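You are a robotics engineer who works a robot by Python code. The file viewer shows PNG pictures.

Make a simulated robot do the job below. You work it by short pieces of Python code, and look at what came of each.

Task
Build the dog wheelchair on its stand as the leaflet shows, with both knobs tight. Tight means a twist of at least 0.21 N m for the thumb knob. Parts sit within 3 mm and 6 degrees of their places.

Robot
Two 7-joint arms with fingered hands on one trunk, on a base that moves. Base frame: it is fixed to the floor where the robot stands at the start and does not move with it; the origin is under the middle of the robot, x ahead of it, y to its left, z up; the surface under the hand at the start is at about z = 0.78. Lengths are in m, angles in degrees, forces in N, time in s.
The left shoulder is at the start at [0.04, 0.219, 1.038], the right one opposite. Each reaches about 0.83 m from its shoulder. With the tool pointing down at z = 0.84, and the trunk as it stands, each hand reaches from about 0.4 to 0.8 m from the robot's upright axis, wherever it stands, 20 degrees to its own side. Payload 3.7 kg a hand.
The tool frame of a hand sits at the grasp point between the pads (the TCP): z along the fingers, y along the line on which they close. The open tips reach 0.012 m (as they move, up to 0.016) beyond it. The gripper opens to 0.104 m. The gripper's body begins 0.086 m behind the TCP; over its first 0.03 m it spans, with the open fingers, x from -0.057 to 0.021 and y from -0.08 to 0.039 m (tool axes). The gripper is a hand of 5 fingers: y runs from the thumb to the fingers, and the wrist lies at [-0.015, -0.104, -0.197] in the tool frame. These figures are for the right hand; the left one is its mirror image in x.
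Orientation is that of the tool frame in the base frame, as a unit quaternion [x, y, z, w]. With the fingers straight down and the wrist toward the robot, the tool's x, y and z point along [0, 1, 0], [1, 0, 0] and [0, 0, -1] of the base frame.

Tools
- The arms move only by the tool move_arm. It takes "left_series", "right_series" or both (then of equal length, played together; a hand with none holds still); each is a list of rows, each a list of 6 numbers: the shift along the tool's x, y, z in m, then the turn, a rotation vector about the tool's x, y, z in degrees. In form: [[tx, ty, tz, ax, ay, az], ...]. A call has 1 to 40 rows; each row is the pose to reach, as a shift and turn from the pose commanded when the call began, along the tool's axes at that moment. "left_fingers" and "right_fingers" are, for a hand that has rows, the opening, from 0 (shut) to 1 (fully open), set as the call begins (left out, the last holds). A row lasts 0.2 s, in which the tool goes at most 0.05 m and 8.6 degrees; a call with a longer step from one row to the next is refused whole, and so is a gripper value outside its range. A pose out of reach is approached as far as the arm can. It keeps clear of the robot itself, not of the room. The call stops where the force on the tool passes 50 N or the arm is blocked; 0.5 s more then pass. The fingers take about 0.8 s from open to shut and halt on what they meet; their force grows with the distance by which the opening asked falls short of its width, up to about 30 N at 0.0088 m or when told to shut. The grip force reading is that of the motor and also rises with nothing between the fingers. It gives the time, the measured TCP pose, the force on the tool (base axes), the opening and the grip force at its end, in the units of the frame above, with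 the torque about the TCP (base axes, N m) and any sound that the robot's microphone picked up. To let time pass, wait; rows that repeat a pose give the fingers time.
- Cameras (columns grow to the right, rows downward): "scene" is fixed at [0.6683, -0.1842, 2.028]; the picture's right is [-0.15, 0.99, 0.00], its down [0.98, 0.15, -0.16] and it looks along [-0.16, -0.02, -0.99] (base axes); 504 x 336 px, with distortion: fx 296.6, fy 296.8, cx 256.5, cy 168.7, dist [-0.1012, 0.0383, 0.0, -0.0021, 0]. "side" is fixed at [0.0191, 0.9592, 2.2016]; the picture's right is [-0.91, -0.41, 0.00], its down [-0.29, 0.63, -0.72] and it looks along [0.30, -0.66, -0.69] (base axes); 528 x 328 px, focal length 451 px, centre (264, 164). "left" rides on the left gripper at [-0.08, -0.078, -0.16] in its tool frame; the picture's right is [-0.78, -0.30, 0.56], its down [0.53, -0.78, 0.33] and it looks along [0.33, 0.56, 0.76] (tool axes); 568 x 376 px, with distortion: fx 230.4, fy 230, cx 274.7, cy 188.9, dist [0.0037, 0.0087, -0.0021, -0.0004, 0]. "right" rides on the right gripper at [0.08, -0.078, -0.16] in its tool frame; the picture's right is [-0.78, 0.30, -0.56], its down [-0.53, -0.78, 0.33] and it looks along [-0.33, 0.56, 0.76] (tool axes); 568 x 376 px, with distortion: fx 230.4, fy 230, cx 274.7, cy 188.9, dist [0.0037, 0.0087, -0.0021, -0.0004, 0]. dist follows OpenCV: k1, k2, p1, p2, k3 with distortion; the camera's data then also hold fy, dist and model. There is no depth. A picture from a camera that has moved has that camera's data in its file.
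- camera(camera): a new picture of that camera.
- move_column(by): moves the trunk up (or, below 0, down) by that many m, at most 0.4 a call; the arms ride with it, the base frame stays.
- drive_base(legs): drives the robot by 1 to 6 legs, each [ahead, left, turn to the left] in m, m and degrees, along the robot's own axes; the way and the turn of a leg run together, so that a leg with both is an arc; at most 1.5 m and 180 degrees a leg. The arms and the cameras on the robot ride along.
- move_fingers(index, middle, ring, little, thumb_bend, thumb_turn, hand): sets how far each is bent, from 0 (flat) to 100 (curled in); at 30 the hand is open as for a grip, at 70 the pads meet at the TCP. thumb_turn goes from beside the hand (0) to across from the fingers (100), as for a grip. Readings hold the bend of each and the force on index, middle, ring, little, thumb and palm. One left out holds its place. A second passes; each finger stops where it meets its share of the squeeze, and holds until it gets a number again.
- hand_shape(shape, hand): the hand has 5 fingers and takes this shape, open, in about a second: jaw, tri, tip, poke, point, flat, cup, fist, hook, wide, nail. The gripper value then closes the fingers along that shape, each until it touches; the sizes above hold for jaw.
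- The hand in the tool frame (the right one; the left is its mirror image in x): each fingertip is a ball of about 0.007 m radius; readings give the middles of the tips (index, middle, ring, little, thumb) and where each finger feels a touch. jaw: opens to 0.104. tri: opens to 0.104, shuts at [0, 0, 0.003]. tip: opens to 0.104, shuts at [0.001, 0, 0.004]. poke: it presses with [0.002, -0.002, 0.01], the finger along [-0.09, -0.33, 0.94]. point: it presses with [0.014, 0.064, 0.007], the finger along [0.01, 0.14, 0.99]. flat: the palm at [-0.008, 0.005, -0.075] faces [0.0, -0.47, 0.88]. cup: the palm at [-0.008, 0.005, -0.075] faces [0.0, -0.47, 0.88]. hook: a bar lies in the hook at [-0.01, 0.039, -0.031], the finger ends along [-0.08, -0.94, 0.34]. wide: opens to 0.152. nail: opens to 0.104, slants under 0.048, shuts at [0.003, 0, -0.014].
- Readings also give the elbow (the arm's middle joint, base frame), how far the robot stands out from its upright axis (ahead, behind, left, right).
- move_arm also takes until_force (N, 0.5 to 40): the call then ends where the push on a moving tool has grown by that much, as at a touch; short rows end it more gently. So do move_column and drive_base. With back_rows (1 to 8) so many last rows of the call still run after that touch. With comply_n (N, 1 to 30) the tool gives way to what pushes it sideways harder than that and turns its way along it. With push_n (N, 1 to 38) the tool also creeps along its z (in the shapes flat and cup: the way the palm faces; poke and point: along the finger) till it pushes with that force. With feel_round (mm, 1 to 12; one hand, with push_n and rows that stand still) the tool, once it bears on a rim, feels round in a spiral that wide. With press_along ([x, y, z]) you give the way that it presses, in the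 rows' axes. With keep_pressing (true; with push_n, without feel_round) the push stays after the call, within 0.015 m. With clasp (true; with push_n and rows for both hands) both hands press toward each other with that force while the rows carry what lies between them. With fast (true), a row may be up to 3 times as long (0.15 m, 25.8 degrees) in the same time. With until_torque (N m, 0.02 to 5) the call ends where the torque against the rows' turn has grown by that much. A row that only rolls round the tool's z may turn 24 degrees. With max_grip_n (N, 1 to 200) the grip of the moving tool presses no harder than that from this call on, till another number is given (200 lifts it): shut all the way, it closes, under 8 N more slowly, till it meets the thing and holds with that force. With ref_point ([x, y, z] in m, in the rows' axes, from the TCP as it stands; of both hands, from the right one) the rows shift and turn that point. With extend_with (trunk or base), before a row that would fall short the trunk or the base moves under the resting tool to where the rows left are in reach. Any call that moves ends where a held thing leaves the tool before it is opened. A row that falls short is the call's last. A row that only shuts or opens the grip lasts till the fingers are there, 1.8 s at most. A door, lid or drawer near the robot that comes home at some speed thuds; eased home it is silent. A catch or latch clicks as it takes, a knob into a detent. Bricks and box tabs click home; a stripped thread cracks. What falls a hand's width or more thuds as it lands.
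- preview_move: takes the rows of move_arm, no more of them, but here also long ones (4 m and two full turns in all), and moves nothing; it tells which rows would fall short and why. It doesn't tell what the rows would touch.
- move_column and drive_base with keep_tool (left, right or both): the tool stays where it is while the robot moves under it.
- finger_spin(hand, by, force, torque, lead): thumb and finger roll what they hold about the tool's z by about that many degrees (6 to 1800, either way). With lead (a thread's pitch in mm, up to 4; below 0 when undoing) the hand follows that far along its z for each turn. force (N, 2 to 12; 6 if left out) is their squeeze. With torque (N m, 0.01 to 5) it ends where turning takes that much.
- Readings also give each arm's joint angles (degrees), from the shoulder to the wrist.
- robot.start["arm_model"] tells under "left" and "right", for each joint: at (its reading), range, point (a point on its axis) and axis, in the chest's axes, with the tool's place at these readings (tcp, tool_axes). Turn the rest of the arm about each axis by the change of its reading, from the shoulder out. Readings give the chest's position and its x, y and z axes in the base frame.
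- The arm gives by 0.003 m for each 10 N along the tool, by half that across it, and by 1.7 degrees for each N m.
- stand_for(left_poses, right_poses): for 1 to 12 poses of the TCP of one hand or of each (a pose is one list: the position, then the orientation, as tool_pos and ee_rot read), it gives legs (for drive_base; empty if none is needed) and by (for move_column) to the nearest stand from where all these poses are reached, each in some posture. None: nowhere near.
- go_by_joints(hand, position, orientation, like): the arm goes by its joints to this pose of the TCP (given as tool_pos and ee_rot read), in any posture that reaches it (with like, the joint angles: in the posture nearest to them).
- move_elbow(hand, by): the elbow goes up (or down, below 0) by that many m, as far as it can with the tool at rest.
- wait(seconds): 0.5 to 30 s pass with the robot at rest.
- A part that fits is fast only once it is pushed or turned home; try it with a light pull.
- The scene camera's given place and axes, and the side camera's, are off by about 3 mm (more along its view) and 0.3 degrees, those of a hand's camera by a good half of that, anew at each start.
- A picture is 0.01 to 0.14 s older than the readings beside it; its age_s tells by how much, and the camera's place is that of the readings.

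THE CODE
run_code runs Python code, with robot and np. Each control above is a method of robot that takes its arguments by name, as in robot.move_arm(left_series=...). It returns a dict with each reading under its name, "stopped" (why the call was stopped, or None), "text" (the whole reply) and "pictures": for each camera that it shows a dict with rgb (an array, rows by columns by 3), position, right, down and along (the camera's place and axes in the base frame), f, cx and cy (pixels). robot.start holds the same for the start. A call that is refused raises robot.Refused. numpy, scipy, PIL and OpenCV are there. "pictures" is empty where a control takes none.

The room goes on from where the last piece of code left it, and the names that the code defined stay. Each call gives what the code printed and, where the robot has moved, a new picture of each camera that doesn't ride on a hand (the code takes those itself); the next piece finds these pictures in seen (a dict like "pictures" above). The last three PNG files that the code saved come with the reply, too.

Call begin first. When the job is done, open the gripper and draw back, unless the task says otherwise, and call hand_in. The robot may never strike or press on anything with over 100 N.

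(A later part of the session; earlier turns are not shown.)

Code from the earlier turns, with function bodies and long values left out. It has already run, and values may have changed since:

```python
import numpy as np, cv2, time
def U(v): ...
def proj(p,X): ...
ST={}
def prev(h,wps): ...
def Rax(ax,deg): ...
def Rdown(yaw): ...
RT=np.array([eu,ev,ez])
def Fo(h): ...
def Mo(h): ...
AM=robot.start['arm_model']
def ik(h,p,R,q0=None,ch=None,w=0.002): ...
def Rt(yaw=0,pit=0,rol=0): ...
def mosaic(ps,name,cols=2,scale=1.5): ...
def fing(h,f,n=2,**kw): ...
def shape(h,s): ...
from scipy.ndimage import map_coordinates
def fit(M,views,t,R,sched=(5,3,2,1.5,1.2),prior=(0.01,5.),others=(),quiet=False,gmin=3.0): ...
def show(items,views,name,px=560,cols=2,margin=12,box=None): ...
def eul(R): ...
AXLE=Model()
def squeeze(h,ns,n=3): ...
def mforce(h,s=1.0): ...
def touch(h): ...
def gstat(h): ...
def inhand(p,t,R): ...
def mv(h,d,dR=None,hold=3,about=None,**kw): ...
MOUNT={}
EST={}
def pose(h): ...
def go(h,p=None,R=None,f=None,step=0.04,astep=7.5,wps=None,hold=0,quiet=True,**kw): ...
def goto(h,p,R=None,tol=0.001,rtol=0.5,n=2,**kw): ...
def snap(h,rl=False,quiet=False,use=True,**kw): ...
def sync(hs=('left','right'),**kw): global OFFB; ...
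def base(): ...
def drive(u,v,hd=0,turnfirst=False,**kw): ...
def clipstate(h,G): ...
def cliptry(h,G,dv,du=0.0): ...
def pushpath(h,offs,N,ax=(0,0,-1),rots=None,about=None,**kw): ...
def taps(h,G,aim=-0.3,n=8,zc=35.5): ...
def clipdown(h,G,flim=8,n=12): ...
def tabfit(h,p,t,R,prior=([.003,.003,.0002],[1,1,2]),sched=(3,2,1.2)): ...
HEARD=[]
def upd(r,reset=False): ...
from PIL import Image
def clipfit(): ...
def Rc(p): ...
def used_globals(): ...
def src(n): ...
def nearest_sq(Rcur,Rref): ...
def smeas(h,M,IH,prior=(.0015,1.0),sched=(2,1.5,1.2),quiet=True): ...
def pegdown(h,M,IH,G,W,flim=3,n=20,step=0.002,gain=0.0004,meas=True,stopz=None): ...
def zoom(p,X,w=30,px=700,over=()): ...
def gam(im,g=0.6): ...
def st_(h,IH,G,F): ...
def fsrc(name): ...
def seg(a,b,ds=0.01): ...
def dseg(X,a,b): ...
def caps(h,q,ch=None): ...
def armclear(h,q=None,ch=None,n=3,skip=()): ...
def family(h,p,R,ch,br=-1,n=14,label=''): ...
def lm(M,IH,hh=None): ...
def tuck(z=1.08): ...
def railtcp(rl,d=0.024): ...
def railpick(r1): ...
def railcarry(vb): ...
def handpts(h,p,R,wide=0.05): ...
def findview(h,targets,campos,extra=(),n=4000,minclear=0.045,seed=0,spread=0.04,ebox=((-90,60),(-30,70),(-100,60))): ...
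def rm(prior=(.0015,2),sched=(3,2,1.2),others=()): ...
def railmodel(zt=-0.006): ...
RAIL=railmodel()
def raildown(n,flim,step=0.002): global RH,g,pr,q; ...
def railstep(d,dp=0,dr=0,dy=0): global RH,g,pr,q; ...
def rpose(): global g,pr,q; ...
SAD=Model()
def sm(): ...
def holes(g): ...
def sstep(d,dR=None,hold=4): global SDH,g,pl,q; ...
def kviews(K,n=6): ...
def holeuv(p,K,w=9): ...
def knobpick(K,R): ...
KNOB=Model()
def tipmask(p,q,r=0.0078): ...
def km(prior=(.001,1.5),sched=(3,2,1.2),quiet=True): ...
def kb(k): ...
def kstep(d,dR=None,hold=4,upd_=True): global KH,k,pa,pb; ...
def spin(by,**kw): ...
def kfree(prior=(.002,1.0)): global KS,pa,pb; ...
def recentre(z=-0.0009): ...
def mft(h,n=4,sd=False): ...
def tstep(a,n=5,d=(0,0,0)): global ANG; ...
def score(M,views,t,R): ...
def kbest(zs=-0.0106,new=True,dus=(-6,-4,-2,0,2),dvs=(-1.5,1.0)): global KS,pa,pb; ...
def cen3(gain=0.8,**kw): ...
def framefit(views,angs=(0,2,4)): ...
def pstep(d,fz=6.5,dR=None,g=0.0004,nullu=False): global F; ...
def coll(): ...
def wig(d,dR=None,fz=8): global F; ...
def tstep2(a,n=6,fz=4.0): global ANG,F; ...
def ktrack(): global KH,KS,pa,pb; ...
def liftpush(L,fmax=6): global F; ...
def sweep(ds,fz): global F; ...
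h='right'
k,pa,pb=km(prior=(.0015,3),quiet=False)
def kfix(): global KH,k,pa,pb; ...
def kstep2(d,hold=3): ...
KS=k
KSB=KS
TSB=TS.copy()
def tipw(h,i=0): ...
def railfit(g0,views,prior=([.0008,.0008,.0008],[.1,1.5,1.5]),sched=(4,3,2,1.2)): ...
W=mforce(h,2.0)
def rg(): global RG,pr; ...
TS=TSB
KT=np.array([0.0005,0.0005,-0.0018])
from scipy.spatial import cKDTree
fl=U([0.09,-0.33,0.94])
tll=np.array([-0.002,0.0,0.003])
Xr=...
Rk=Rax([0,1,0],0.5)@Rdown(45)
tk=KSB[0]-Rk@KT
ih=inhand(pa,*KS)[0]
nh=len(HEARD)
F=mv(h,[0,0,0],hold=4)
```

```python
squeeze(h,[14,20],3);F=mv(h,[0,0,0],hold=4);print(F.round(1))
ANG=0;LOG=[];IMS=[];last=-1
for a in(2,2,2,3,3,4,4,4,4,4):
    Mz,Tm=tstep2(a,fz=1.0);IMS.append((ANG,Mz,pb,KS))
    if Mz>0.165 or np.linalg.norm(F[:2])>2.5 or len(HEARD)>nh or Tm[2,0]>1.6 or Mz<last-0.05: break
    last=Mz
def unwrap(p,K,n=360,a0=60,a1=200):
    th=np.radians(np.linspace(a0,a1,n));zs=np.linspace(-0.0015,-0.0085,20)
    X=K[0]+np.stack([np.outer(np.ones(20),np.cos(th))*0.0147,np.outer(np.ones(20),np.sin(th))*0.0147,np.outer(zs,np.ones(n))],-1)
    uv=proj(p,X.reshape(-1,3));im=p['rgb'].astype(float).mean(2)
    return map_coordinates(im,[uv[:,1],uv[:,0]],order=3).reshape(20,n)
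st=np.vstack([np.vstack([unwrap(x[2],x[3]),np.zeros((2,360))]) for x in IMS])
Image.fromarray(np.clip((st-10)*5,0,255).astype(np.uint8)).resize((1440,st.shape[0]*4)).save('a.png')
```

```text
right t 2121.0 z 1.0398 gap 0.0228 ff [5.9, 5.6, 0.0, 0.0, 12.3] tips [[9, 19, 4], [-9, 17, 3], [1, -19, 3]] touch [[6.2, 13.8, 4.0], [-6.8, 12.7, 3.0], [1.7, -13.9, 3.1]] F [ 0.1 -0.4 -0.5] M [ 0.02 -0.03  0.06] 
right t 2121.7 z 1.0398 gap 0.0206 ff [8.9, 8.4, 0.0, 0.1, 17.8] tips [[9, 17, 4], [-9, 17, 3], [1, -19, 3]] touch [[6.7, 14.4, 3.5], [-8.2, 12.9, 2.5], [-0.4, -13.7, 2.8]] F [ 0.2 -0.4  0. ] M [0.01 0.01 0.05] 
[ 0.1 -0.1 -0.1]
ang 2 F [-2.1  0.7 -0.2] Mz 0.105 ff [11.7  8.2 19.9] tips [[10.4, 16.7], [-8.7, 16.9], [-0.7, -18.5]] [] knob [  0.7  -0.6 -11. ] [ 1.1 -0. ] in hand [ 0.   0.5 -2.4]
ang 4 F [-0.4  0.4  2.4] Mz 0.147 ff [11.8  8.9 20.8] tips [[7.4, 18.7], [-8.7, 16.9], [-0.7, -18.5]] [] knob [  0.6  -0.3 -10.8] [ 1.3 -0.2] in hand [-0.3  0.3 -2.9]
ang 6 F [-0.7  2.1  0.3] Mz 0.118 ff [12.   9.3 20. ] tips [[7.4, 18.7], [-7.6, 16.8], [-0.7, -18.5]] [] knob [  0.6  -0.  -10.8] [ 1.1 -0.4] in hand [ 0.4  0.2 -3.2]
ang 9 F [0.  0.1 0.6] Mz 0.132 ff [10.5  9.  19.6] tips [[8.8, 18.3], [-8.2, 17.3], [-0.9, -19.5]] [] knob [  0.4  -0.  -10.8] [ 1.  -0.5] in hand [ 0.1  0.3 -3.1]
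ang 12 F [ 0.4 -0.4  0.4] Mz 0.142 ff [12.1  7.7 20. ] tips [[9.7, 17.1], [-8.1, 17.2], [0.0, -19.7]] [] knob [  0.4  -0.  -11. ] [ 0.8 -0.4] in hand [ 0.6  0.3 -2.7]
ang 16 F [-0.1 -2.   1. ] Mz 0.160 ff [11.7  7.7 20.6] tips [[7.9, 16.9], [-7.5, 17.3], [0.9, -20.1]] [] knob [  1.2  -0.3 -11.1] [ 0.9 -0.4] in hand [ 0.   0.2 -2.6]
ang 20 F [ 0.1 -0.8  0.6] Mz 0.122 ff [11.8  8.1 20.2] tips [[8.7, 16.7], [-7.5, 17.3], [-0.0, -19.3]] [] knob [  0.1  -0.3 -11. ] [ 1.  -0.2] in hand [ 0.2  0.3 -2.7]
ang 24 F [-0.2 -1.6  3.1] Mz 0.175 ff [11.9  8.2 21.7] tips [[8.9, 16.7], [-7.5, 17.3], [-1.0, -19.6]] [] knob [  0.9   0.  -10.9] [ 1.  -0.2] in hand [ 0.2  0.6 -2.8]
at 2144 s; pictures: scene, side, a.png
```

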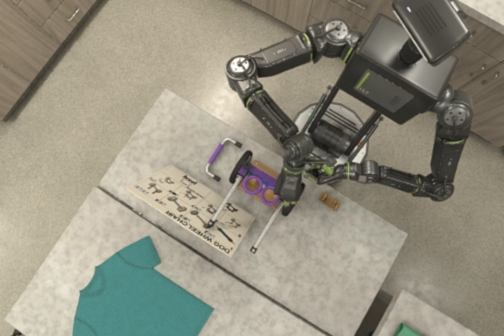

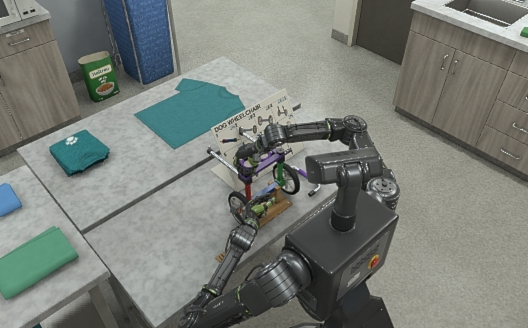

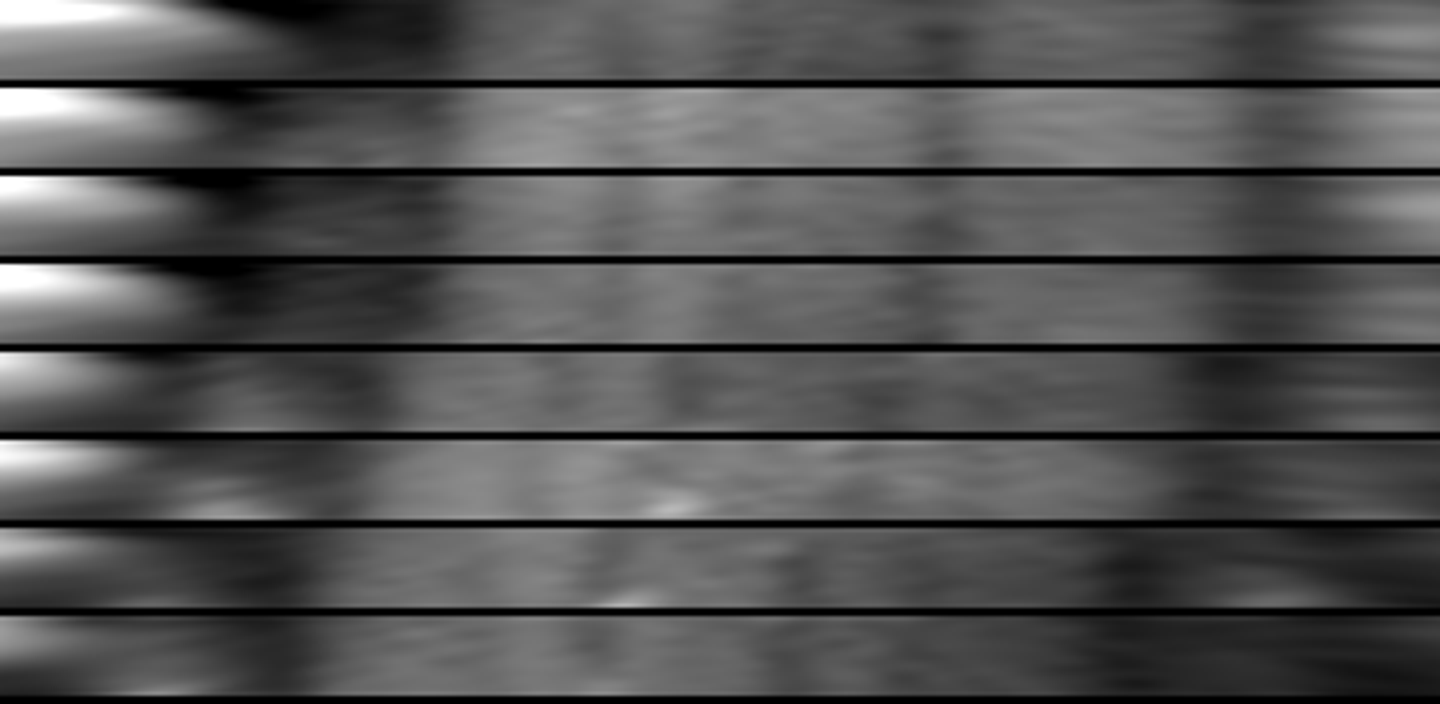

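```python
for a in(-2.5,-2):
    Mz,Tm=tstep2(a,n=3,fz=1)
    if Mz<0.04: break
fing(h,0.42,4,max_grip_n=8);gstat(h);kfree();KSB=KS
mv(h,[0,0,0.06],hold=1,step=0.012)
go('left',[0.40,0.246,1.03],Rt(-7,-20,-90),step=0.025)
go('left',[0.42,0.41,1.13],Rt(-5,-5,-50),step=0.025)
print(ST['stands out'])
drive(0.078,0.215,0);sync();print(HEARD[nh:])
shape('left','poke')
tll=np.array(ST['left_fingertips'][0]);print(tll)
Xr=np.vstack([handpts('right',tk,Rdown(y),wide=0.06) for y in(25,5,-15)]);kd=cKDTree(Xr);res=[]
for yw in(-100,-90,-80,-70,-60,-50):
    for pit in(20,30,40,45):
      for rol in(-30,-15,0,15):
        for u_ in(0.675,0.69,0.705):
          R_=Rt(yw,pit,rol);f_=R_@fl
          lean=np.degrees(np.arctan2(-f_[1],-f_[2]))
          if lean>25: continue
          p_=np.array([u_,0.138-0.014,0.986])-R_@tll;Xl=handpts('left',p_,R_,wide=0.05)
          d_=kd.query(Xl)[0].min()
          if d_<0.07: continue
          res.append((d_,yw,pit,rol,u_,lean,p_,R_))
res.sort(key=lambda x:-x[0]);n_=0
for d_,yw,pit,rol,u_,lean,p_,R_ in res:
    q_,e_=ik('left',p_,R_);rg_=np.array(AM['left']['range']);mg=np.minimum(q_-rg_[:,0],rg_[:,1]-q_).min()
    if e_<0.15 and mg>6 and q_[3]>35:
      print(yw,pit,rol,u_,'lean',round(lean),'hh',round(d_,3),q_.round(),armclear('left',q_,n=2));n_+=1
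      if n_>=12: break
x=prev('right',[(tk,Rdown(y)) for y in(25,5,-15,-25)])
```

```text
ang 21.5 F [ 0.4 -0.7  2.8] Mz 0.150 ff [12.3  7.7 20.7] tips [[8.9, 16.7], [-7.5, 17.3], [0.8, -18.8]] [] knob [  0.8  -0.4 -11.1] [ 1.  -0.1] in hand [ 0.5  0.8 -2.6]
ang 19.5 F [ 0.6 -0.3  0.2] Mz 0.147 ff [12.5  7.6 20. ] tips [[9.2, 18.6], [-7.5, 17.3], [2.0, -19.2]] [] knob [  1.3  -0.2 -11. ] [ 0.9 -0.4] in hand [ 0.8  0.5 -2.5]
right t 2148.7 z 1.0393 gap 0.0424 ff [0.0, 0.1, 0.0, 0.1, 0.1] tips [[9, 30, 4], [-8, 30, 4], [-1, -30, 3]] touch None F [ 0.2 -0.  -0.1] M [0.03 0.01 0.  ] 
knob [  1.1  -0.5 -11.2] [ 1.2 -0.3] in hand [ 0.6  0.4 -2.3]
[0.578, 0.329, 0.603, 0.465]
base [ 0.0811  0.2182 -0.7   ] 
reloc left n 16 med 0.16 dx [-0.35  0.99 -0.8   0.02 -0.04 -0.06]
reloc right n 104 med 0.14 dx [ 1.16 -0.41 -0.89  0.01  0.08 -0.1 ]
OFFB [ 0.6 -0.1 -0.1]
[]
[-0.0016  0.0044  0.0055]
-50 30 -30 0.705 lean 22 hh 0.084 [ 71.  11. -68.  46. 130. -45. -46.] [(81, 'hand', 'railR'), (95, 'wrist', 'railR')]
-50 30 -30 0.69 lean 22 hh 0.083 [ 69.  14. -68.  53. 127. -42. -41.] [(81, 'hand', 'railR'), (95, 'wrist', 'railR')]
-60 40 -15 0.705 lean 22 hh 0.08 [ 68.  14. -69.  54. 136. -37. -64.] [(81, 'hand', 'railR'), (85, 'cam', 'saddle')]
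-60 20 -30 0.675 lean 11 hh 0.078 [ 76.   5. -68.  37. 124. -61. -42.] [(79, 'hand', 'railR'), (95, 'wrist', 'railR')]
-50 30 -30 0.675 lean 22 hh 0.074 [ 70.  17. -71.  60. 127. -38. -39.] [(81, 'hand', 'railR'), (95, 'wrist', 'railR')]
-60 30 -15 0.705 lean 14 hh 0.073 [ 80.  13. -88.  52. 144. -36. -56.] [(82, 'hand', 'railR'), (90, 'cam', 'red')]
-60 30 -30 0.675 lean 19 hh 0.073 [ 72.   9. -70.  42. 136. -56. -53.] [(79, 'hand', 'railR'), (95, 'wrist', 'railR')]
-50 40 -15 0.705 lean 22 hh 0.071 [ 70.  20. -78.  67. 129. -18. -49.] [(60, 'cam', 'saddle'), (62, 'cam', 'red')]
-70 30 -15 0.69 lean 13 hh 0.071 [ 73.   7. -64.  41. 124. -57. -59.] [(82, 'hand', 'railR'), (96, 'wrist', 'railR')]
every row is in reach
right fingertips at the last pose, as now bent (base frame): [[0.588, -0.1, 1.037], [0.575, -0.112, 1.037], [0.538, -0.097, 1.097], [0.528, -0.103, 1.102], [0.541, -0.063, 1.038]]
at 2158 s; pictures: scene, side
```

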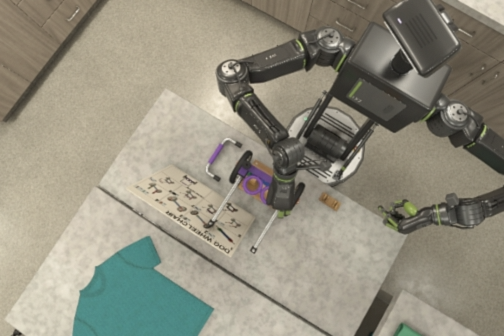

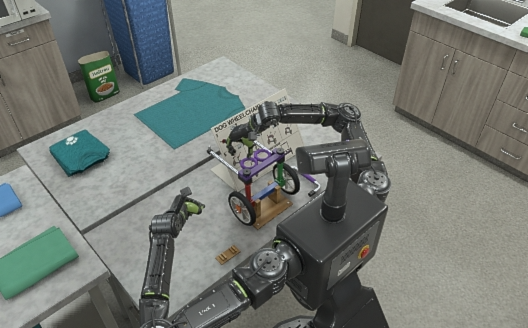

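```python
Rk=Rax([0,1,0],0.5)@Rdown(25);tk=KSB[0]-Rk@KT
goto('right',tk+[0,0,0.03],Rk,step=0.015)
RLs=Rt(-55,30,-27);tll=np.array([-0.002,0.003,0.004])
tS=np.array([0.69,0.1375-0.019,0.9865])
wl=[(np.array([0.60,0.33,1.10]),RLs),(tS+[0,0.08,0.06]-RLs@tll,RLs),(tS+[0,0,0.045]-RLs@tll,RLs)]
x=prev('left',wl+[(tS-RLs@tll,RLs)])
for w_ in wl: go('left',*w_,step=0.025,hold=1);print(armclear('left',n=2),ST['left_joint angles'])
pl=snap('left',True);pr=snap('right',True)
RR=railfit((np.array([0.551,0.139,0.998]),Rax([0,0,1],-0.7)@Rax([0,1,0],2.0)),[pl,pr],prior=([.001,.001,.001],[.1,1.5,1.5]));print(RR[0].round(4),eul(RR[1]).round(2),(RR[0]+RR[1]@[0.14,0,-0.006]).round(4),tipw('left').round(4),pose('right')[0].round(4))
show([(RAIL,*RR)],[pl,pr],'a.png',px=800,box=([0.68,0.139,0.99],0.28));mosaic([pl,pr],'b.png',2,1.4)
```

```text
right at [0.5518 0.1378 1.07  ] err [0.3 0.  0.1] [-0.   0.1  0.1] F [ 0.  -0.1 -0.2] gap 0.0424 q [93, 40, -77, 114, 71, -78, 50]
every row is in reach
left fingertips at the last pose, as now bent (base frame): [[0.681, -0.152, 0.987], [0.708, -0.122, 1.019], [0.725, -0.116, 1.018], [0.738, -0.111, 1.017], [0.692, -0.126, 1.021]]
[(295, 'hand', 'saddle'), (297, 'hand', 'red')] [75.3, 52.1, -66.3, 88.1, 136.3, -52.5, -34.4]
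[(182, 'hand', 'railR'), (195, 'wrist', 'railR')] [77.0, 24.2, -69.4, 58.8, 132.1, -51.3, -40.9]
[(109, 'hand', 'railR'), (117, 'wrist', 'railR')] [76.1, 13.2, -70.9, 52.6, 129.1, -45.7, -40.6]
reloc left n 65 med 0.15 dx [-1.51 -0.71  0.27 -0.08  0.05  0.04]
reloc right n 72 med 0.14 dx [-0.09  1.33  1.13 -0.03  0.02 -0.03]
[0.5497 0.1393 0.999 ] [-0.24  1.98  0.  ] [0.6894 0.1387 0.9882] [0.6897 0.1211 1.0302] [0.5514 0.1366 1.0703]
at 2166 s; pictures: scene, side, a.png, b.png
```

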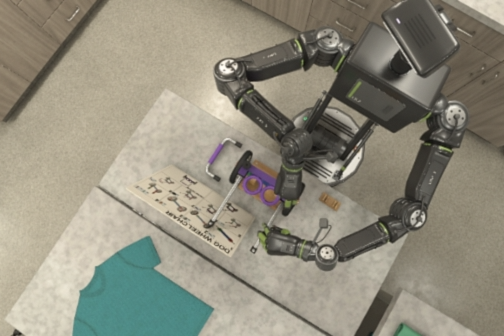

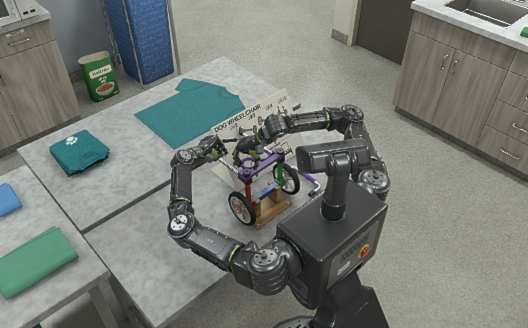

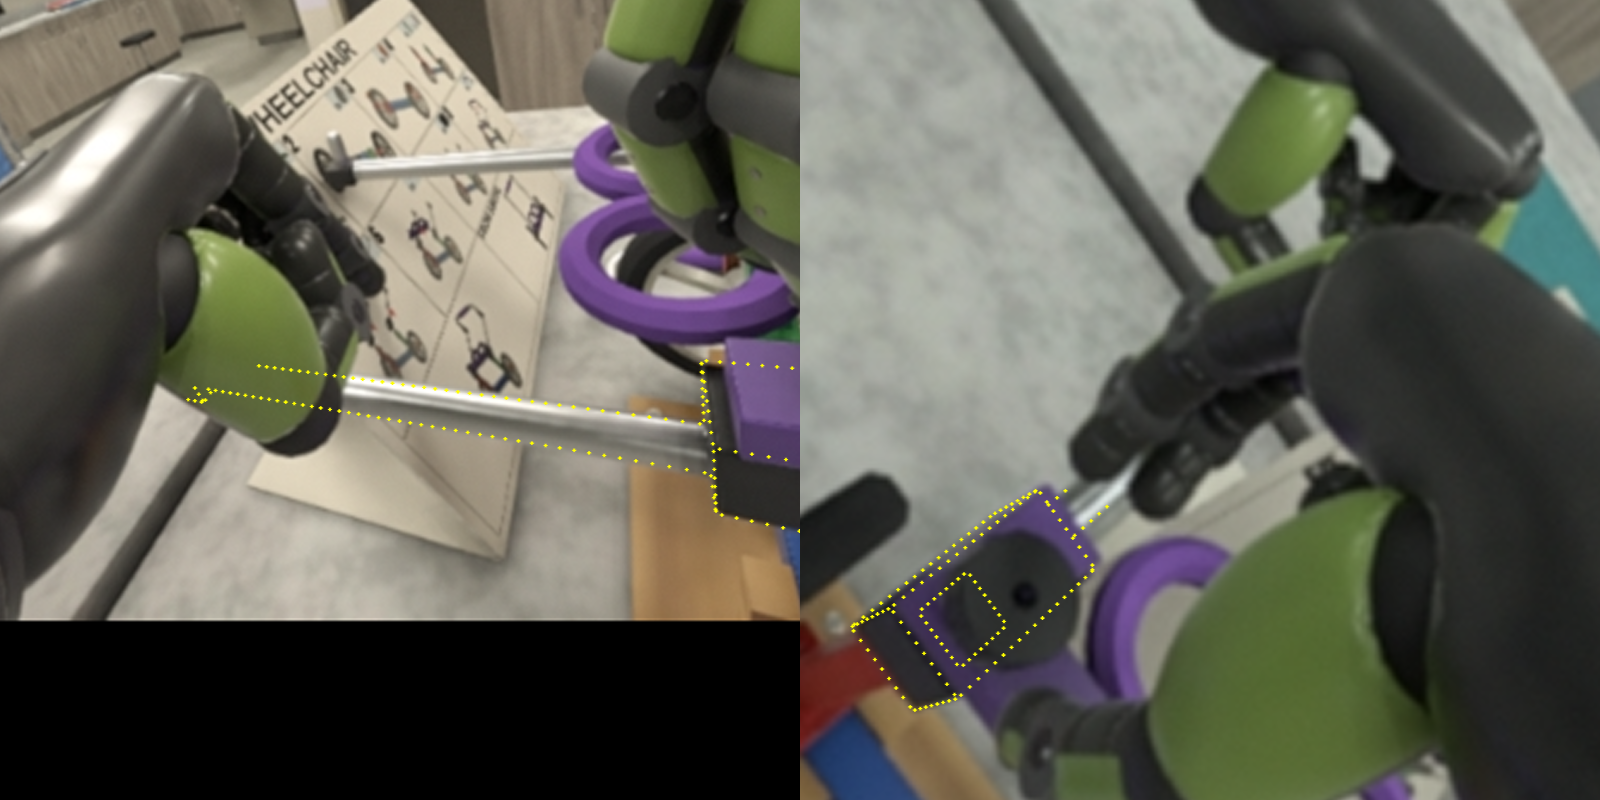

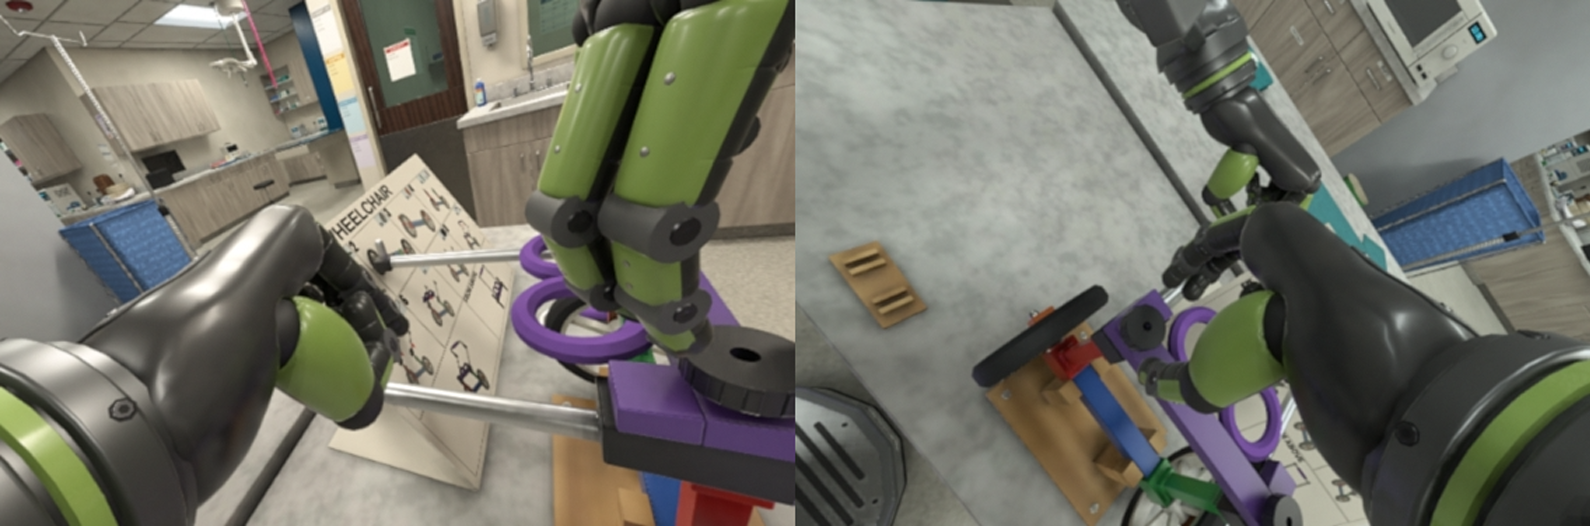

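```python
p_,R_=pose('left')
for nm,x in(('cam',MOUNT['left'][0]),('thumb knuckle',[-0.012,-0.045,-0.055]),('thumb tip',ST['left_fingertips'][4]),('little',ST['left_fingertips'][3])): print(nm,(p_+R_@np.array(x)+[0,0,-0.043]).round(3))
nh=len(HEARD)
F=mv('left',[0,-0.004,-0.025],hold=3,step=0.005,until_force=1.5);print(F.round(2),tipw('left').round(4))
pl=snap('left',True,quiet=True);print(tipw('left').round(4))
F=mv('left',[0,0,0.988-tipw('left')[2]],hold=3,step=0.003,until_force=1.2);print(F.round(2),tipw('left').round(4),ST['left_finger forces'])
pl=snap('left',True,quiet=True);pr=snap('right',True,quiet=True);print(tipw('left').round(4))
mosaic([pl,pr],'b.png',2,1.4)
```

```text
cam [0.604 0.253 1.105]
thumb knuckle [0.665 0.186 1.014]
thumb tip [0.689 0.149 1.022]
little [0.725 0.18  1.018]
[ 0.19 -0.23 -0.14] [0.6903 0.1168 1.0042]
[0.6902 0.1163 1.0035]
[-0.18 -0.16  0.13] [0.6902 0.1162 0.9878] [0.0, 0.1, 0.0, 0.0, 0.1, 0.0]
[0.6898 0.1159 0.9877]
at 2170 s; pictures: scene, side, b.png
```

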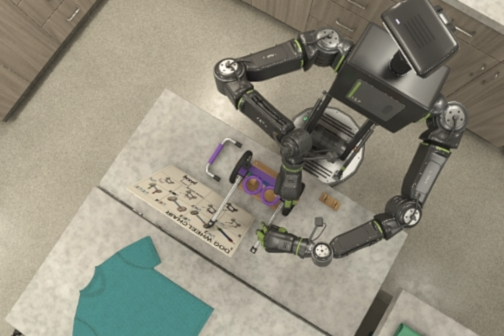

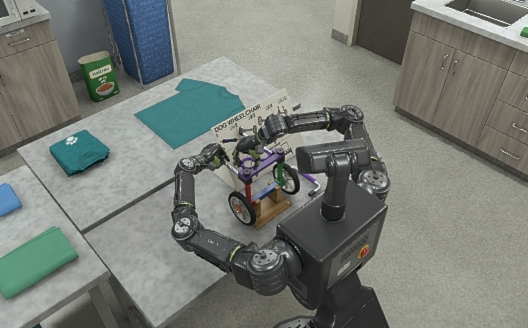

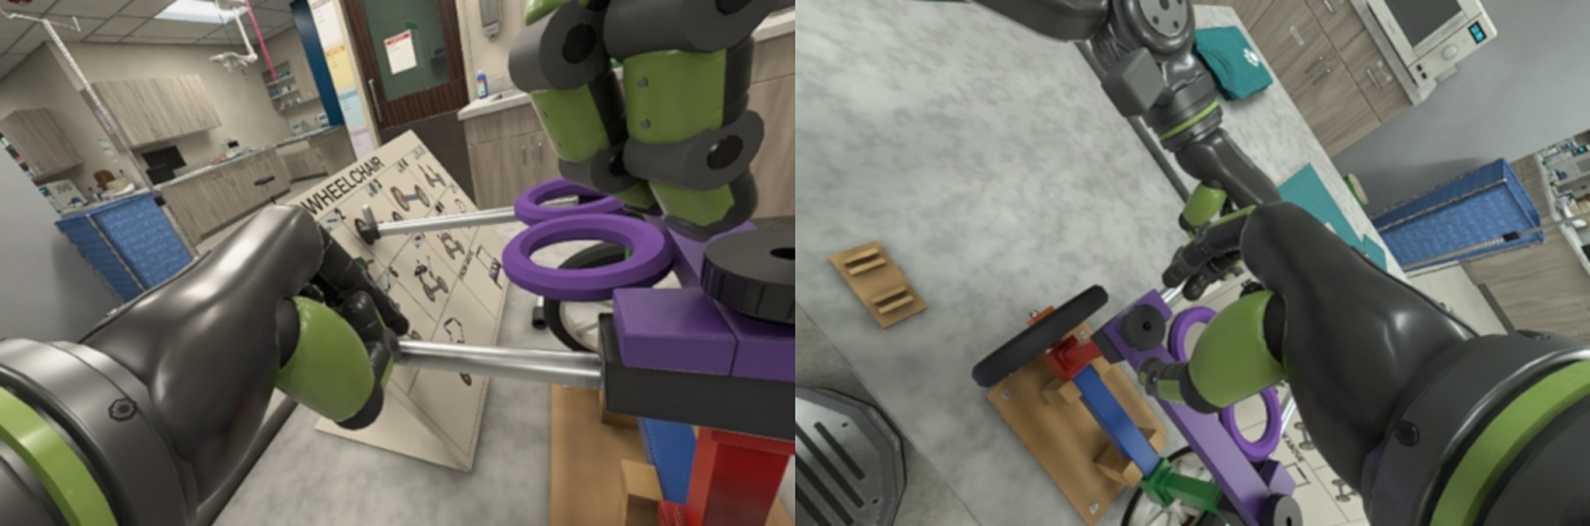

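```python
kfree_old=kfree
def kfree(prior=None):
    global KS,pa,pb
    pr=snap('right',True,quiet=True);pa=tipmask(pr,pr)
    t0=KS[0].copy();t0[2]=TS[2]-0.011+0.016
    KS=fit(KNOB,[pa],t0,Rax([0,1,0],1.0),sched=(3,2,1.2),prior=([.002,.002,.0002],0.2),quiet=True)
    print('knob',((kb(KS)-TS)*1e3).round(1),'in hand',(inhand(pa,*KS)[0]*1e3).round(1));return KS
h='right';KS=KSB;kfree()
ih=inhand(pa,*KS)[0];mv(h,pa['tool'][1]@(ih-KT-[0,0,0.011]),hold=2);kfree()
cen3(0.95,until_force=3);cen3()
squeeze(h,[3,8],3);F=mv(h,[0,0,0],hold=4);print(F.round(1))
squeeze(h,[15,22,27],3);F=mv(h,[0,0,0],hold=4);print(F.round(1));kfree()
pl=snap('left',True,quiet=True);print(tipw('left').round(4),Fo('left').round(1))
show([(KNOB,*KS)],[pa,pl],'b.png',px=700,margin=45)
```

```text
knob [  0.5  -0.3 -11. ] in hand [ 2.3  2.1 29. ]
knob [  0.1  -0.2 -11. ] in hand [-0.9 -0.2  8.9]
knob [  1.   -0.4 -11. ] in hand [ 0.4  2.1 -0.5]
knob [  0.6  -0.6 -11. ] in hand [ 0.4  0.1 -0.9]
right t 2176.1 z 1.0401 gap 0.0228 ff [3.0, 1.1, 0.1, 0.0, 3.7] tips [[9, 18, 4], [-9, 18, 4], [0, -21, 3]] touch [[6.7, 13.6, 3.1], [-7.6, 14.0, 3.8], [0.5, -15.0, 3.3]] F [ 0.5 -0.1 -0.1] M [ 0.03 -0.02 -0.03] 
right t 2176.9 z 1.0401 gap 0.022 ff [5.2, 3.0, 0.0, 0.0, 7.7] tips [[9, 18, 4], [-9, 19, 3], [0, -20, 3]] touch [[7.9, 14.2, 3.1], [-6.9, 13.0, 3.9], [0.5, -14.5, 3.3]] F [ 0.9 -0.2  1.3] M [ 0.04 -0.01  0.  ] 
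[ 0.2  0.5 -0.2]
right t 2178.7 z 1.0401 gap 0.0214 ff [8.2, 6.0, 0.0, 0.0, 13.8] tips [[9, 18, 4], [-9, 17, 3], [0, -19, 3]] touch [[7.6, 13.5, 3.9], [-8.0, 12.2, 2.3], [1.1, -14.0, 3.1]] F [-0.3  1.  -1. ] M [-0.02 -0.01  0.03] 
right t 2179.4 z 1.0401 gap 0.0193 ff [12.2, 9.8, 0.0, 0.1, 20.8] tips [[9, 18, 4], [-8, 17, 3], [0, -19, 3]] touch [[7.9, 13.5, 4.6], [-7.6, 12.9, 3.1], [0.1, -13.6, 2.7]] F [1.2 0.4 0.4] M [ 0.04  0.01 -0.01] 
right t 2180.1 z 1.0401 gap 0.0183 ff [15.8, 12.6, 0.0, 0.1, 26.6] tips [[9, 18, 4], [-8, 17, 3], [-1, -19, 3]] touch [[7.2, 14.2, 4.1], [-6.8, 13.5, 3.1], [0.4, -14.6, 4.1]] F [0.6 0.5 0.8] M [ 0.02 -0.05  0.  ] 
[-0.2 -0.2 -0.2]
knob [  0.9  -0.7 -11. ] in hand [ 0.5  0.8 -1.1]
[0.6896 0.1158 0.9876] [ 0.  -0.6 -0.4]
at 2181 s; pictures: scene, side, b.png
```

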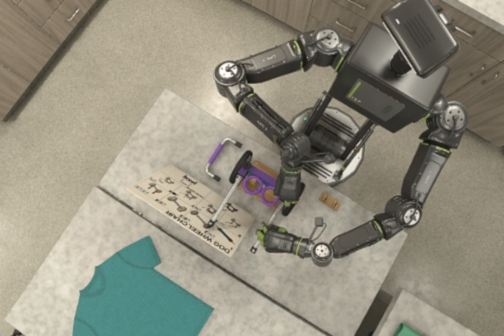

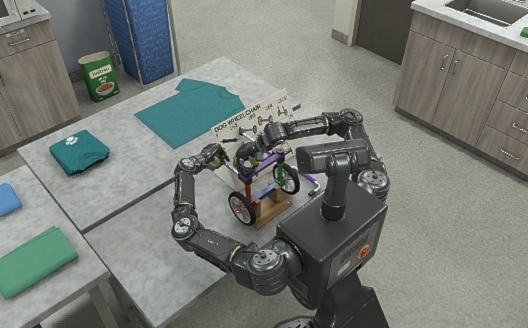

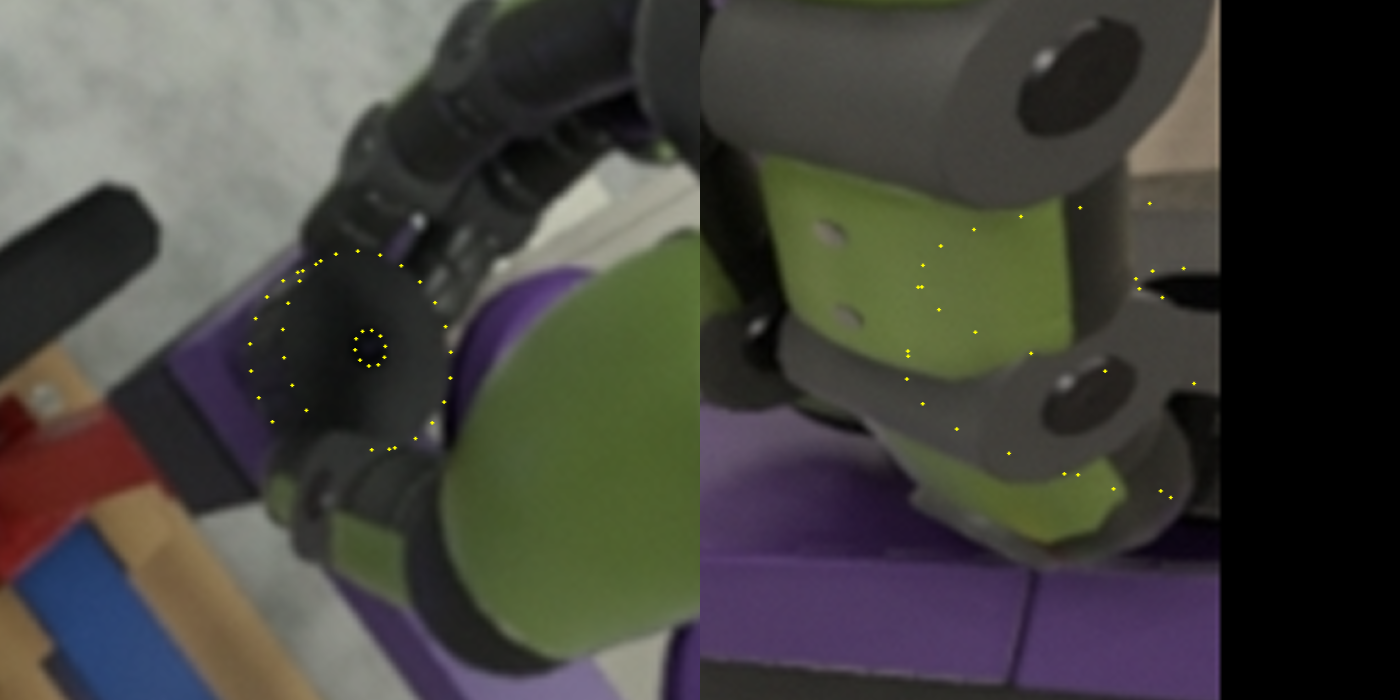

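```python
ANG=0;nh=len(HEARD)
for a in(2,1.5,1.5):
    Mz,Tm=tstep2(a,n=5,fz=1.0)
    if Mz>0.085: break
WL=mforce('left',2.0);print(WL.round(2))
def rr_():
    global RR,pl
    pl=snap('left',True,quiet=True);RR=railfit(RR,[pl],prior=([.0003,.0003,.0003],[.05,.1,1.0]),sched=(2,1.2));return eul(RR[1])[0].round(2),((RR[0]+RR[1]@[0.14,0,-0.006])[1]*1e3).round(1),(tipw('left')*1e3).round(1)
print(rr_())
FL=mv('left',[0,0.005,0],hold=4)-WL;print(FL.round(2),rr_())
for i in range(10):
    FL=mv('left',[0,0.0007,0],hold=8)-WL;print(FL.round(2),rr_(),ST['left_finger forces'][0],HEARD[nh:])
    if FL[1]<-0.45 or len(HEARD)>nh or ST['left_finger forces'][0]>0.4: break
```

```text
ang 2 F [-0.9 -0.7  0.4] Mz 0.080 ff [14.9 11.7 27. ] tips [[8.8, 17.8], [-8.0, 16.9], [-0.0, -19.4]] [] knob [  1.1  -0.3 -11. ] in hand [ 1.   0.6 -1.1]
ang 3.5 F [-0.2 -2.6  0.4] Mz 0.124 ff [14.5 11.5 27.6] tips [[8.0, 16.7], [-8.0, 16.9], [-1.4, -19.4]] [] knob [  1.1   0.2 -11. ] in hand [ 0.6  0.8 -1. ]
[ 0.07 -0.07 -0.1 ]
(np.float64(-0.42), np.float64(138.6), array([689.5, 115.7, 987.6]))
[-0.02  0.02 -0.1 ] (np.float64(-0.41), np.float64(138.8), array([689.5, 119.9, 987.5]))
[-0.06  0.19  0.04] (np.float64(-0.49), np.float64(138.5), array([689.9, 120.2, 987.4])) 0.0 []
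[-0.43  0.07  0.15] (np.float64(-0.34), np.float64(138.9), array([690.1, 120.5, 987.7])) 0.1 []
[0.18 0.19 0.11] (np.float64(-0.31), np.float64(139.0), array([690.2, 121.5, 987.7])) 0.1 []
[-0.08 -0.09  0.14] (np.float64(-0.43), np.float64(138.8), array([689.6, 122.2, 988.7])) 0.0 []
[-0.18 -0.13  0.11] (np.float64(-0.38), np.float64(138.9), array([690. , 122.9, 989. ])) 0.1 []
[-0.24 -0.04  0.22] (np.float64(-0.29), np.float64(139.5), array([690.2, 123.9, 988.8])) 0.2 []
[ 0.26 -1.04  0.57] (np.float64(-0.38), np.float64(139.1), array([689.9, 124.6, 988.6])) 1.9 []
at 2203 s; pictures: scene, side
```

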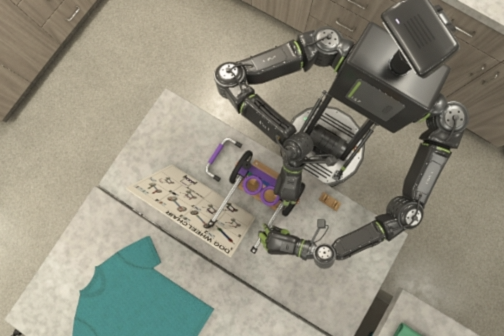

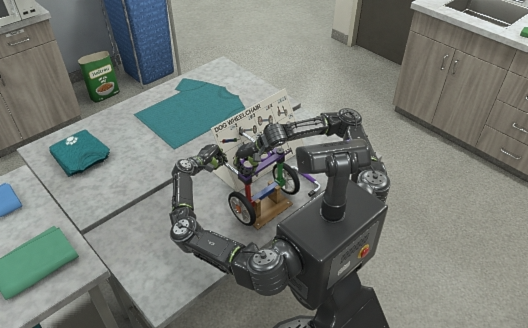

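```python
F=mv('right',[0,-0.0006,0],hold=3);print(F.round(1),Mo('right').round(2),Fo('left').round(1),ST['left_finger forces'][0])
dl=pose('left')[1].T@np.array([0,1.,0])
r=robot.move_arm(left_series=[[0]*6]*8,push_n=1.0,press_along=dl.tolist(),keep_pressing=True);EST['left'][2]+=100;upd(r)
print(r['stopped'],RT@np.array(r['left_mean force']),RT@np.array(r['right_mean force']) if 'right_mean force' in r else None,ST['left_finger forces'][0],rr_(),HEARD[nh:])
def both(n=8):
    A=[]
    for i in range(n):
        upd(robot.move_arm(right_series=[[0]*6]));A.append(np.r_[Fo('right'),Mo('right')[2],Fo('left'),ST['left_finger forces'][0]])
    A=np.mean(A,0);print('R',A[:3].round(1),'Mz %.3f'%A[3],'L',A[4:7].round(2),'ff',A[7].round(2));return A
A=both();A=both()
```

```text
[ 0.4 -0.   2. ] [-0.01  0.01 -0.01] [ 1.1 -1.6  1.3] 1.9
   **  left_still pressing with : 1
None [-0.0327 -0.9885  0.79  ] [ 0.534  -1.6733  2.25  ] 0.1 (np.float64(-0.71), np.float64(138.0), array([691.9, 123.8, 988.8])) []
   **  left_still pressing with : 1
   **  left_still pressing with : 1
   **  stopped in row 1 (right hand) : the held thing left the tool; the commanded pose is now the measured one
   **  left_still pressing with : 1
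   **  stopped in row 1 (right hand) : the held thing left the tool; the commanded pose is now the measured one
   **  left_still pressing with : 1
   **  left_still pressing with : 1
   **  left_still pressing with : 1
   **  left_still pressing with : 1
   **  left_still pressing with : 1
R [ 2.8 -1.7  1.2] Mz -0.038 L [ 0.3  -1.2   0.92] ff 1.26
   **  left_still pressing with : 1
   **  left_still pressing with : 1
   **  left_still pressing with : 1
   **  left_still pressing with : 1
   **  left_still pressing with : 1
   **  left_still pressing with : 1
   **  left_still pressing with : 1
   **  left_still pressing with : 1
R [ 2.2 -1.2  0.5] Mz -0.022 L [ 0.78 -1.56  1.26] ff 1.9
at 2213 s; pictures: scene, side
```

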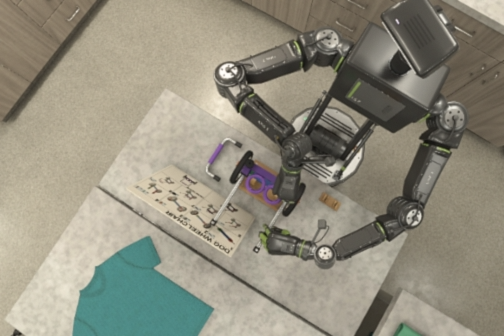

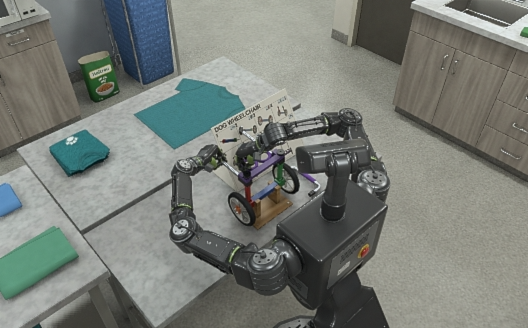

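```python
gstat('right');gstat('left');print(HEARD[nh:],ST['right_fingertips'],touch('right'))
pr=snap('right',True);pl=snap('left',True)
Image.fromarray(np.vstack([pr['rgb'],pl['rgb']])).resize((568*2,376*4),Image.BICUBIC).save('a.png')
sc=seen['scene']['rgb'];sd_=seen['side']['rgb']
Image.fromarray(np.hstack([cv2.resize(sc[140:270,200:330],(780,780),interpolation=cv2.INTER_CUBIC),cv2.resize(sd_[110:240,195:325],(780,780),interpolation=cv2.INTER_CUBIC)])).save('b.png')
```

```text
right t 2213.4 z 1.0417 gap 0.001 ff [0.0, 0.0, 0.0, 0.0, 0.0] tips [[7, 11, 2], [-10, -6, -4], [1, 12, -4]] touch None F [ 2.4 -0.4  1. ] M [-0.   -0.02 -0.02] 
left t 2213.4 z 0.9895 gap 0.0 ff [2.0, 0.0, 0.0, 0.0, 0.0] tips [[-2, 0, 3], [9, -4, -47], [-6, -2, -41]] touch [[-0.3, 1.1, -14.2]] F [-0.1 -1.   1.3] M [0.05 0.01 0.  ] 
[] [[0.0073, 0.0106, 0.0015], [-0.0097, -0.0057, -0.0035], [-0.0249, -0.0053, -0.0654], [-0.0368, -0.0057, -0.0712], [0.0008, 0.0119, -0.0043]] None
reloc right n 69 med 0.19 dx [-0.73  0.23  0.79 -0.03  0.05 -0.09]
reloc left n 58 med 0.14 dx [-1.22 -0.06 -0.69 -0.    0.01  0.03]
at 2213 s; pictures: a.png, b.png
```

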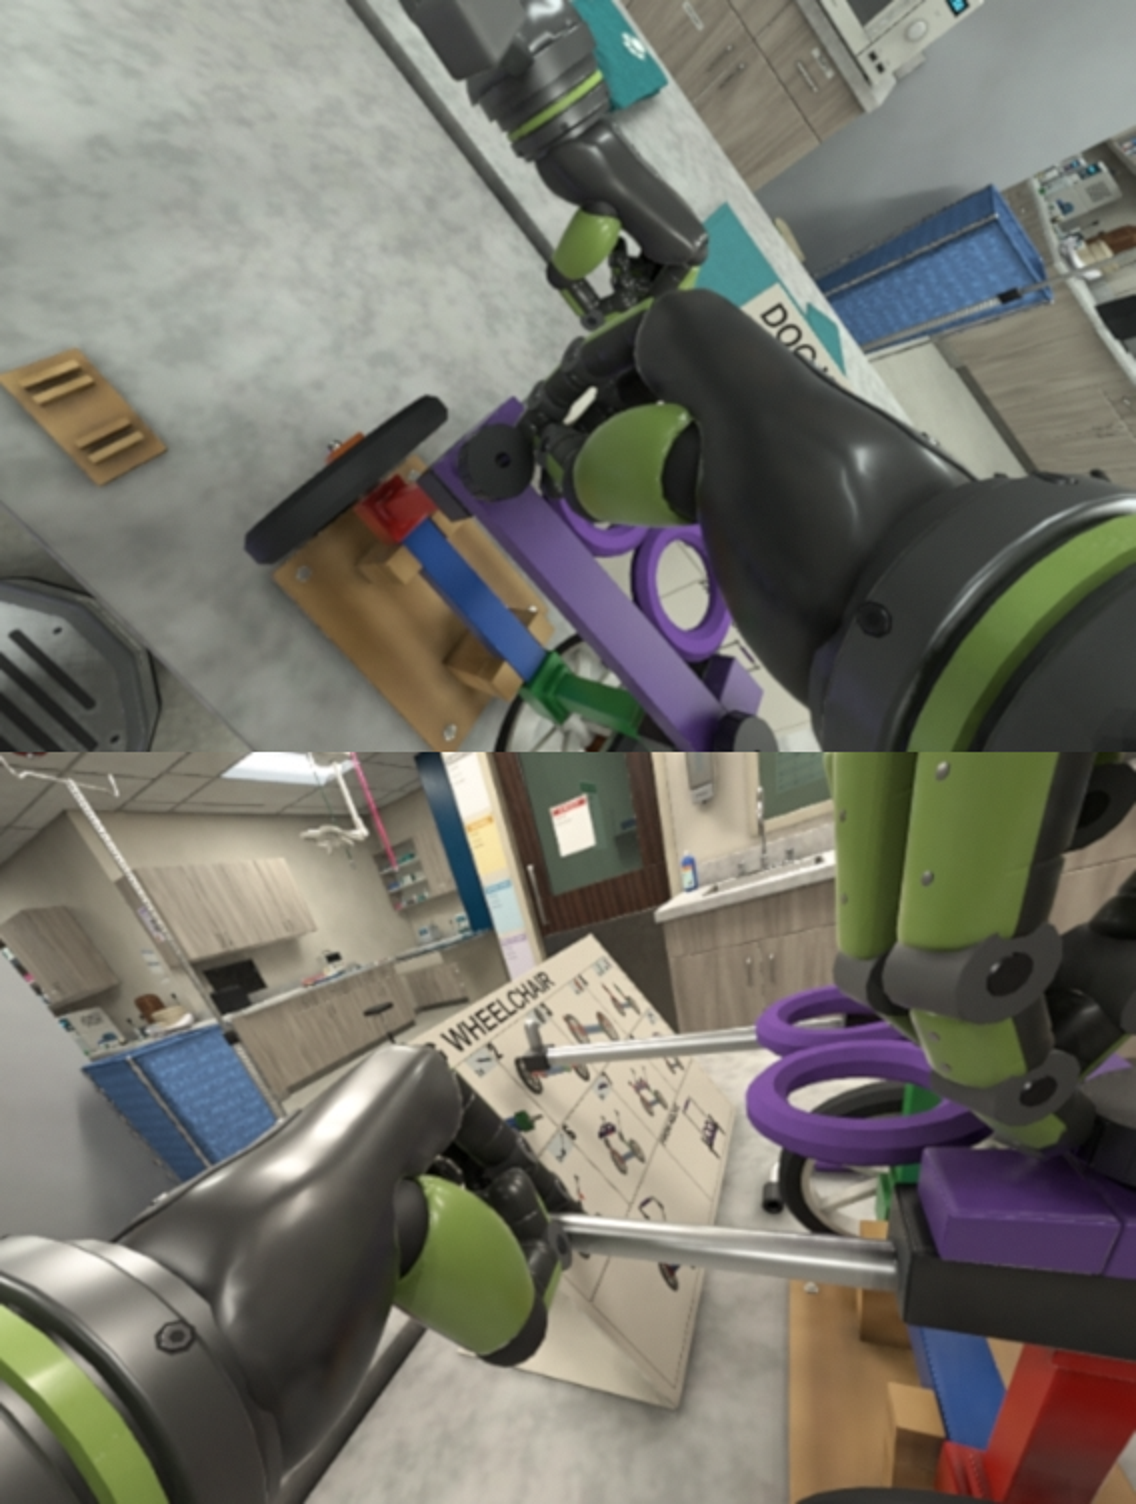

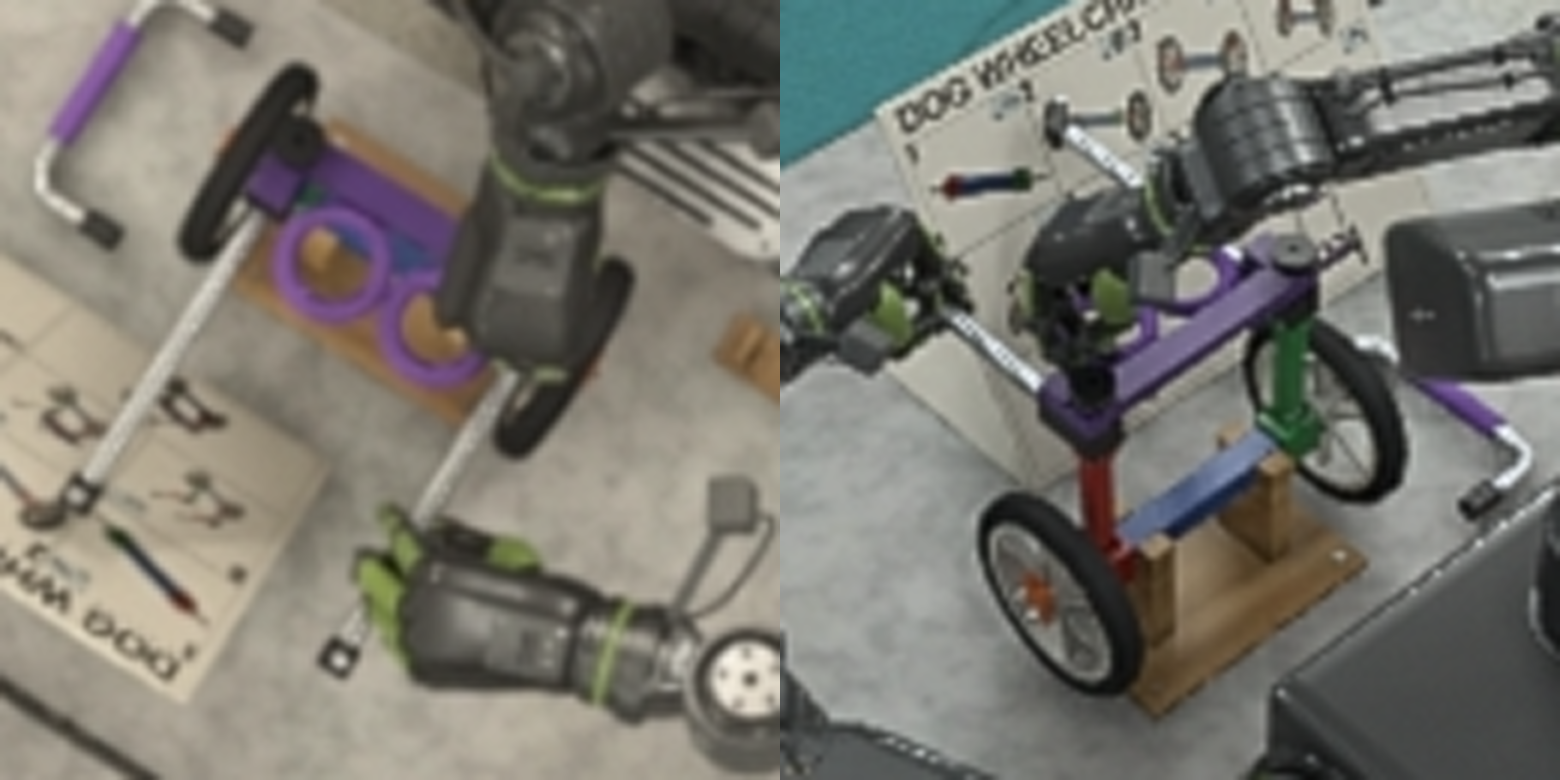

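```python
best=[]
pv=np.array([0.546,0.12,0.856])
for a_ in(-2,-4,-6):
    for b_ in(-2,-4,-6):
        Rr=Rax([1,0,0],a_)@Rax([0,1,0],b_);t0=pv+Rr@(np.array([0.546,0.054,1.019])-pv)
        s_=fit(SAD,[pr,pl],t0,Rr@Rax([0,1,0],2),sched=(6,4,3,2,1.2),prior=(.005,3),quiet=True);best.append((score(SAD,[pr],*s_),s_))
best.sort(key=lambda x:-x[0])
for sc_,s_ in best[:4]: print(round(sc_,2),s_[0].round(4),np.round(eul(s_[1]),1))
sdn=best[0][1]
Rr=sdn[1]@Rax([0,1,0],-2)
axn=fit(AXLE,[pr],sdn[0]+Rr@np.array([0,0,-0.1525]),Rr,sched=(6,4,3,2,1.2),prior=(.004,2));print(axn[0].round(4),np.round(eul(axn[1]),1))
KS=fit(KNOB,[tipmask(pr,pr)],sdn[0]+sdn[1]@np.array([0,0.085,0.0225]),Rr,sched=(4,3,2,1.2),prior=(.002,1));print(inhand(pr,*KS)[0]*1e3,(kb(KS)-TS)*1e3)
show([(SAD,*sdn),(AXLE,*axn),(KNOB,*KS)],[pr],'a.png',px=1000,box=([0.546,0.07,0.94],0.34))
```

```text
1.26 [0.5412 0.0626 1.0217] [-0.4  0.3 -2.3]
1.25 [0.5402 0.0631 1.0234] [-0.5  1.6 -2.4]
1.11 [0.5401 0.0727 1.0234] [-1.2  2.1 -4. ]
0.91 [0.5357 0.0629 1.0223] [-0.4  1.1 -2.1]
fit n 196 med 0.33 inl 0.6 t [0.5443 0.058  0.8717] d [-1.38  1.51  2.3   3.47  1.04  0.6 ] sd [0.2  0.21 0.7  0.39 0.37 0.11]
[0.5443 0.058  0.8717] [ 0.2 -0.7  1.2]
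fit n 41 med 0.34 inl 0.68 t [0.5417 0.1461 1.0411] d [-0.2  -2.36  0.26  0.11  0.1   0.  ] sd [0.5  0.26 1.02 0.88 0.9  1.  ]
[14.6336 -7.7155  0.7966] [ -8.1518   6.5006 -11.7005]
at 2213 s; pictures: a.png
```

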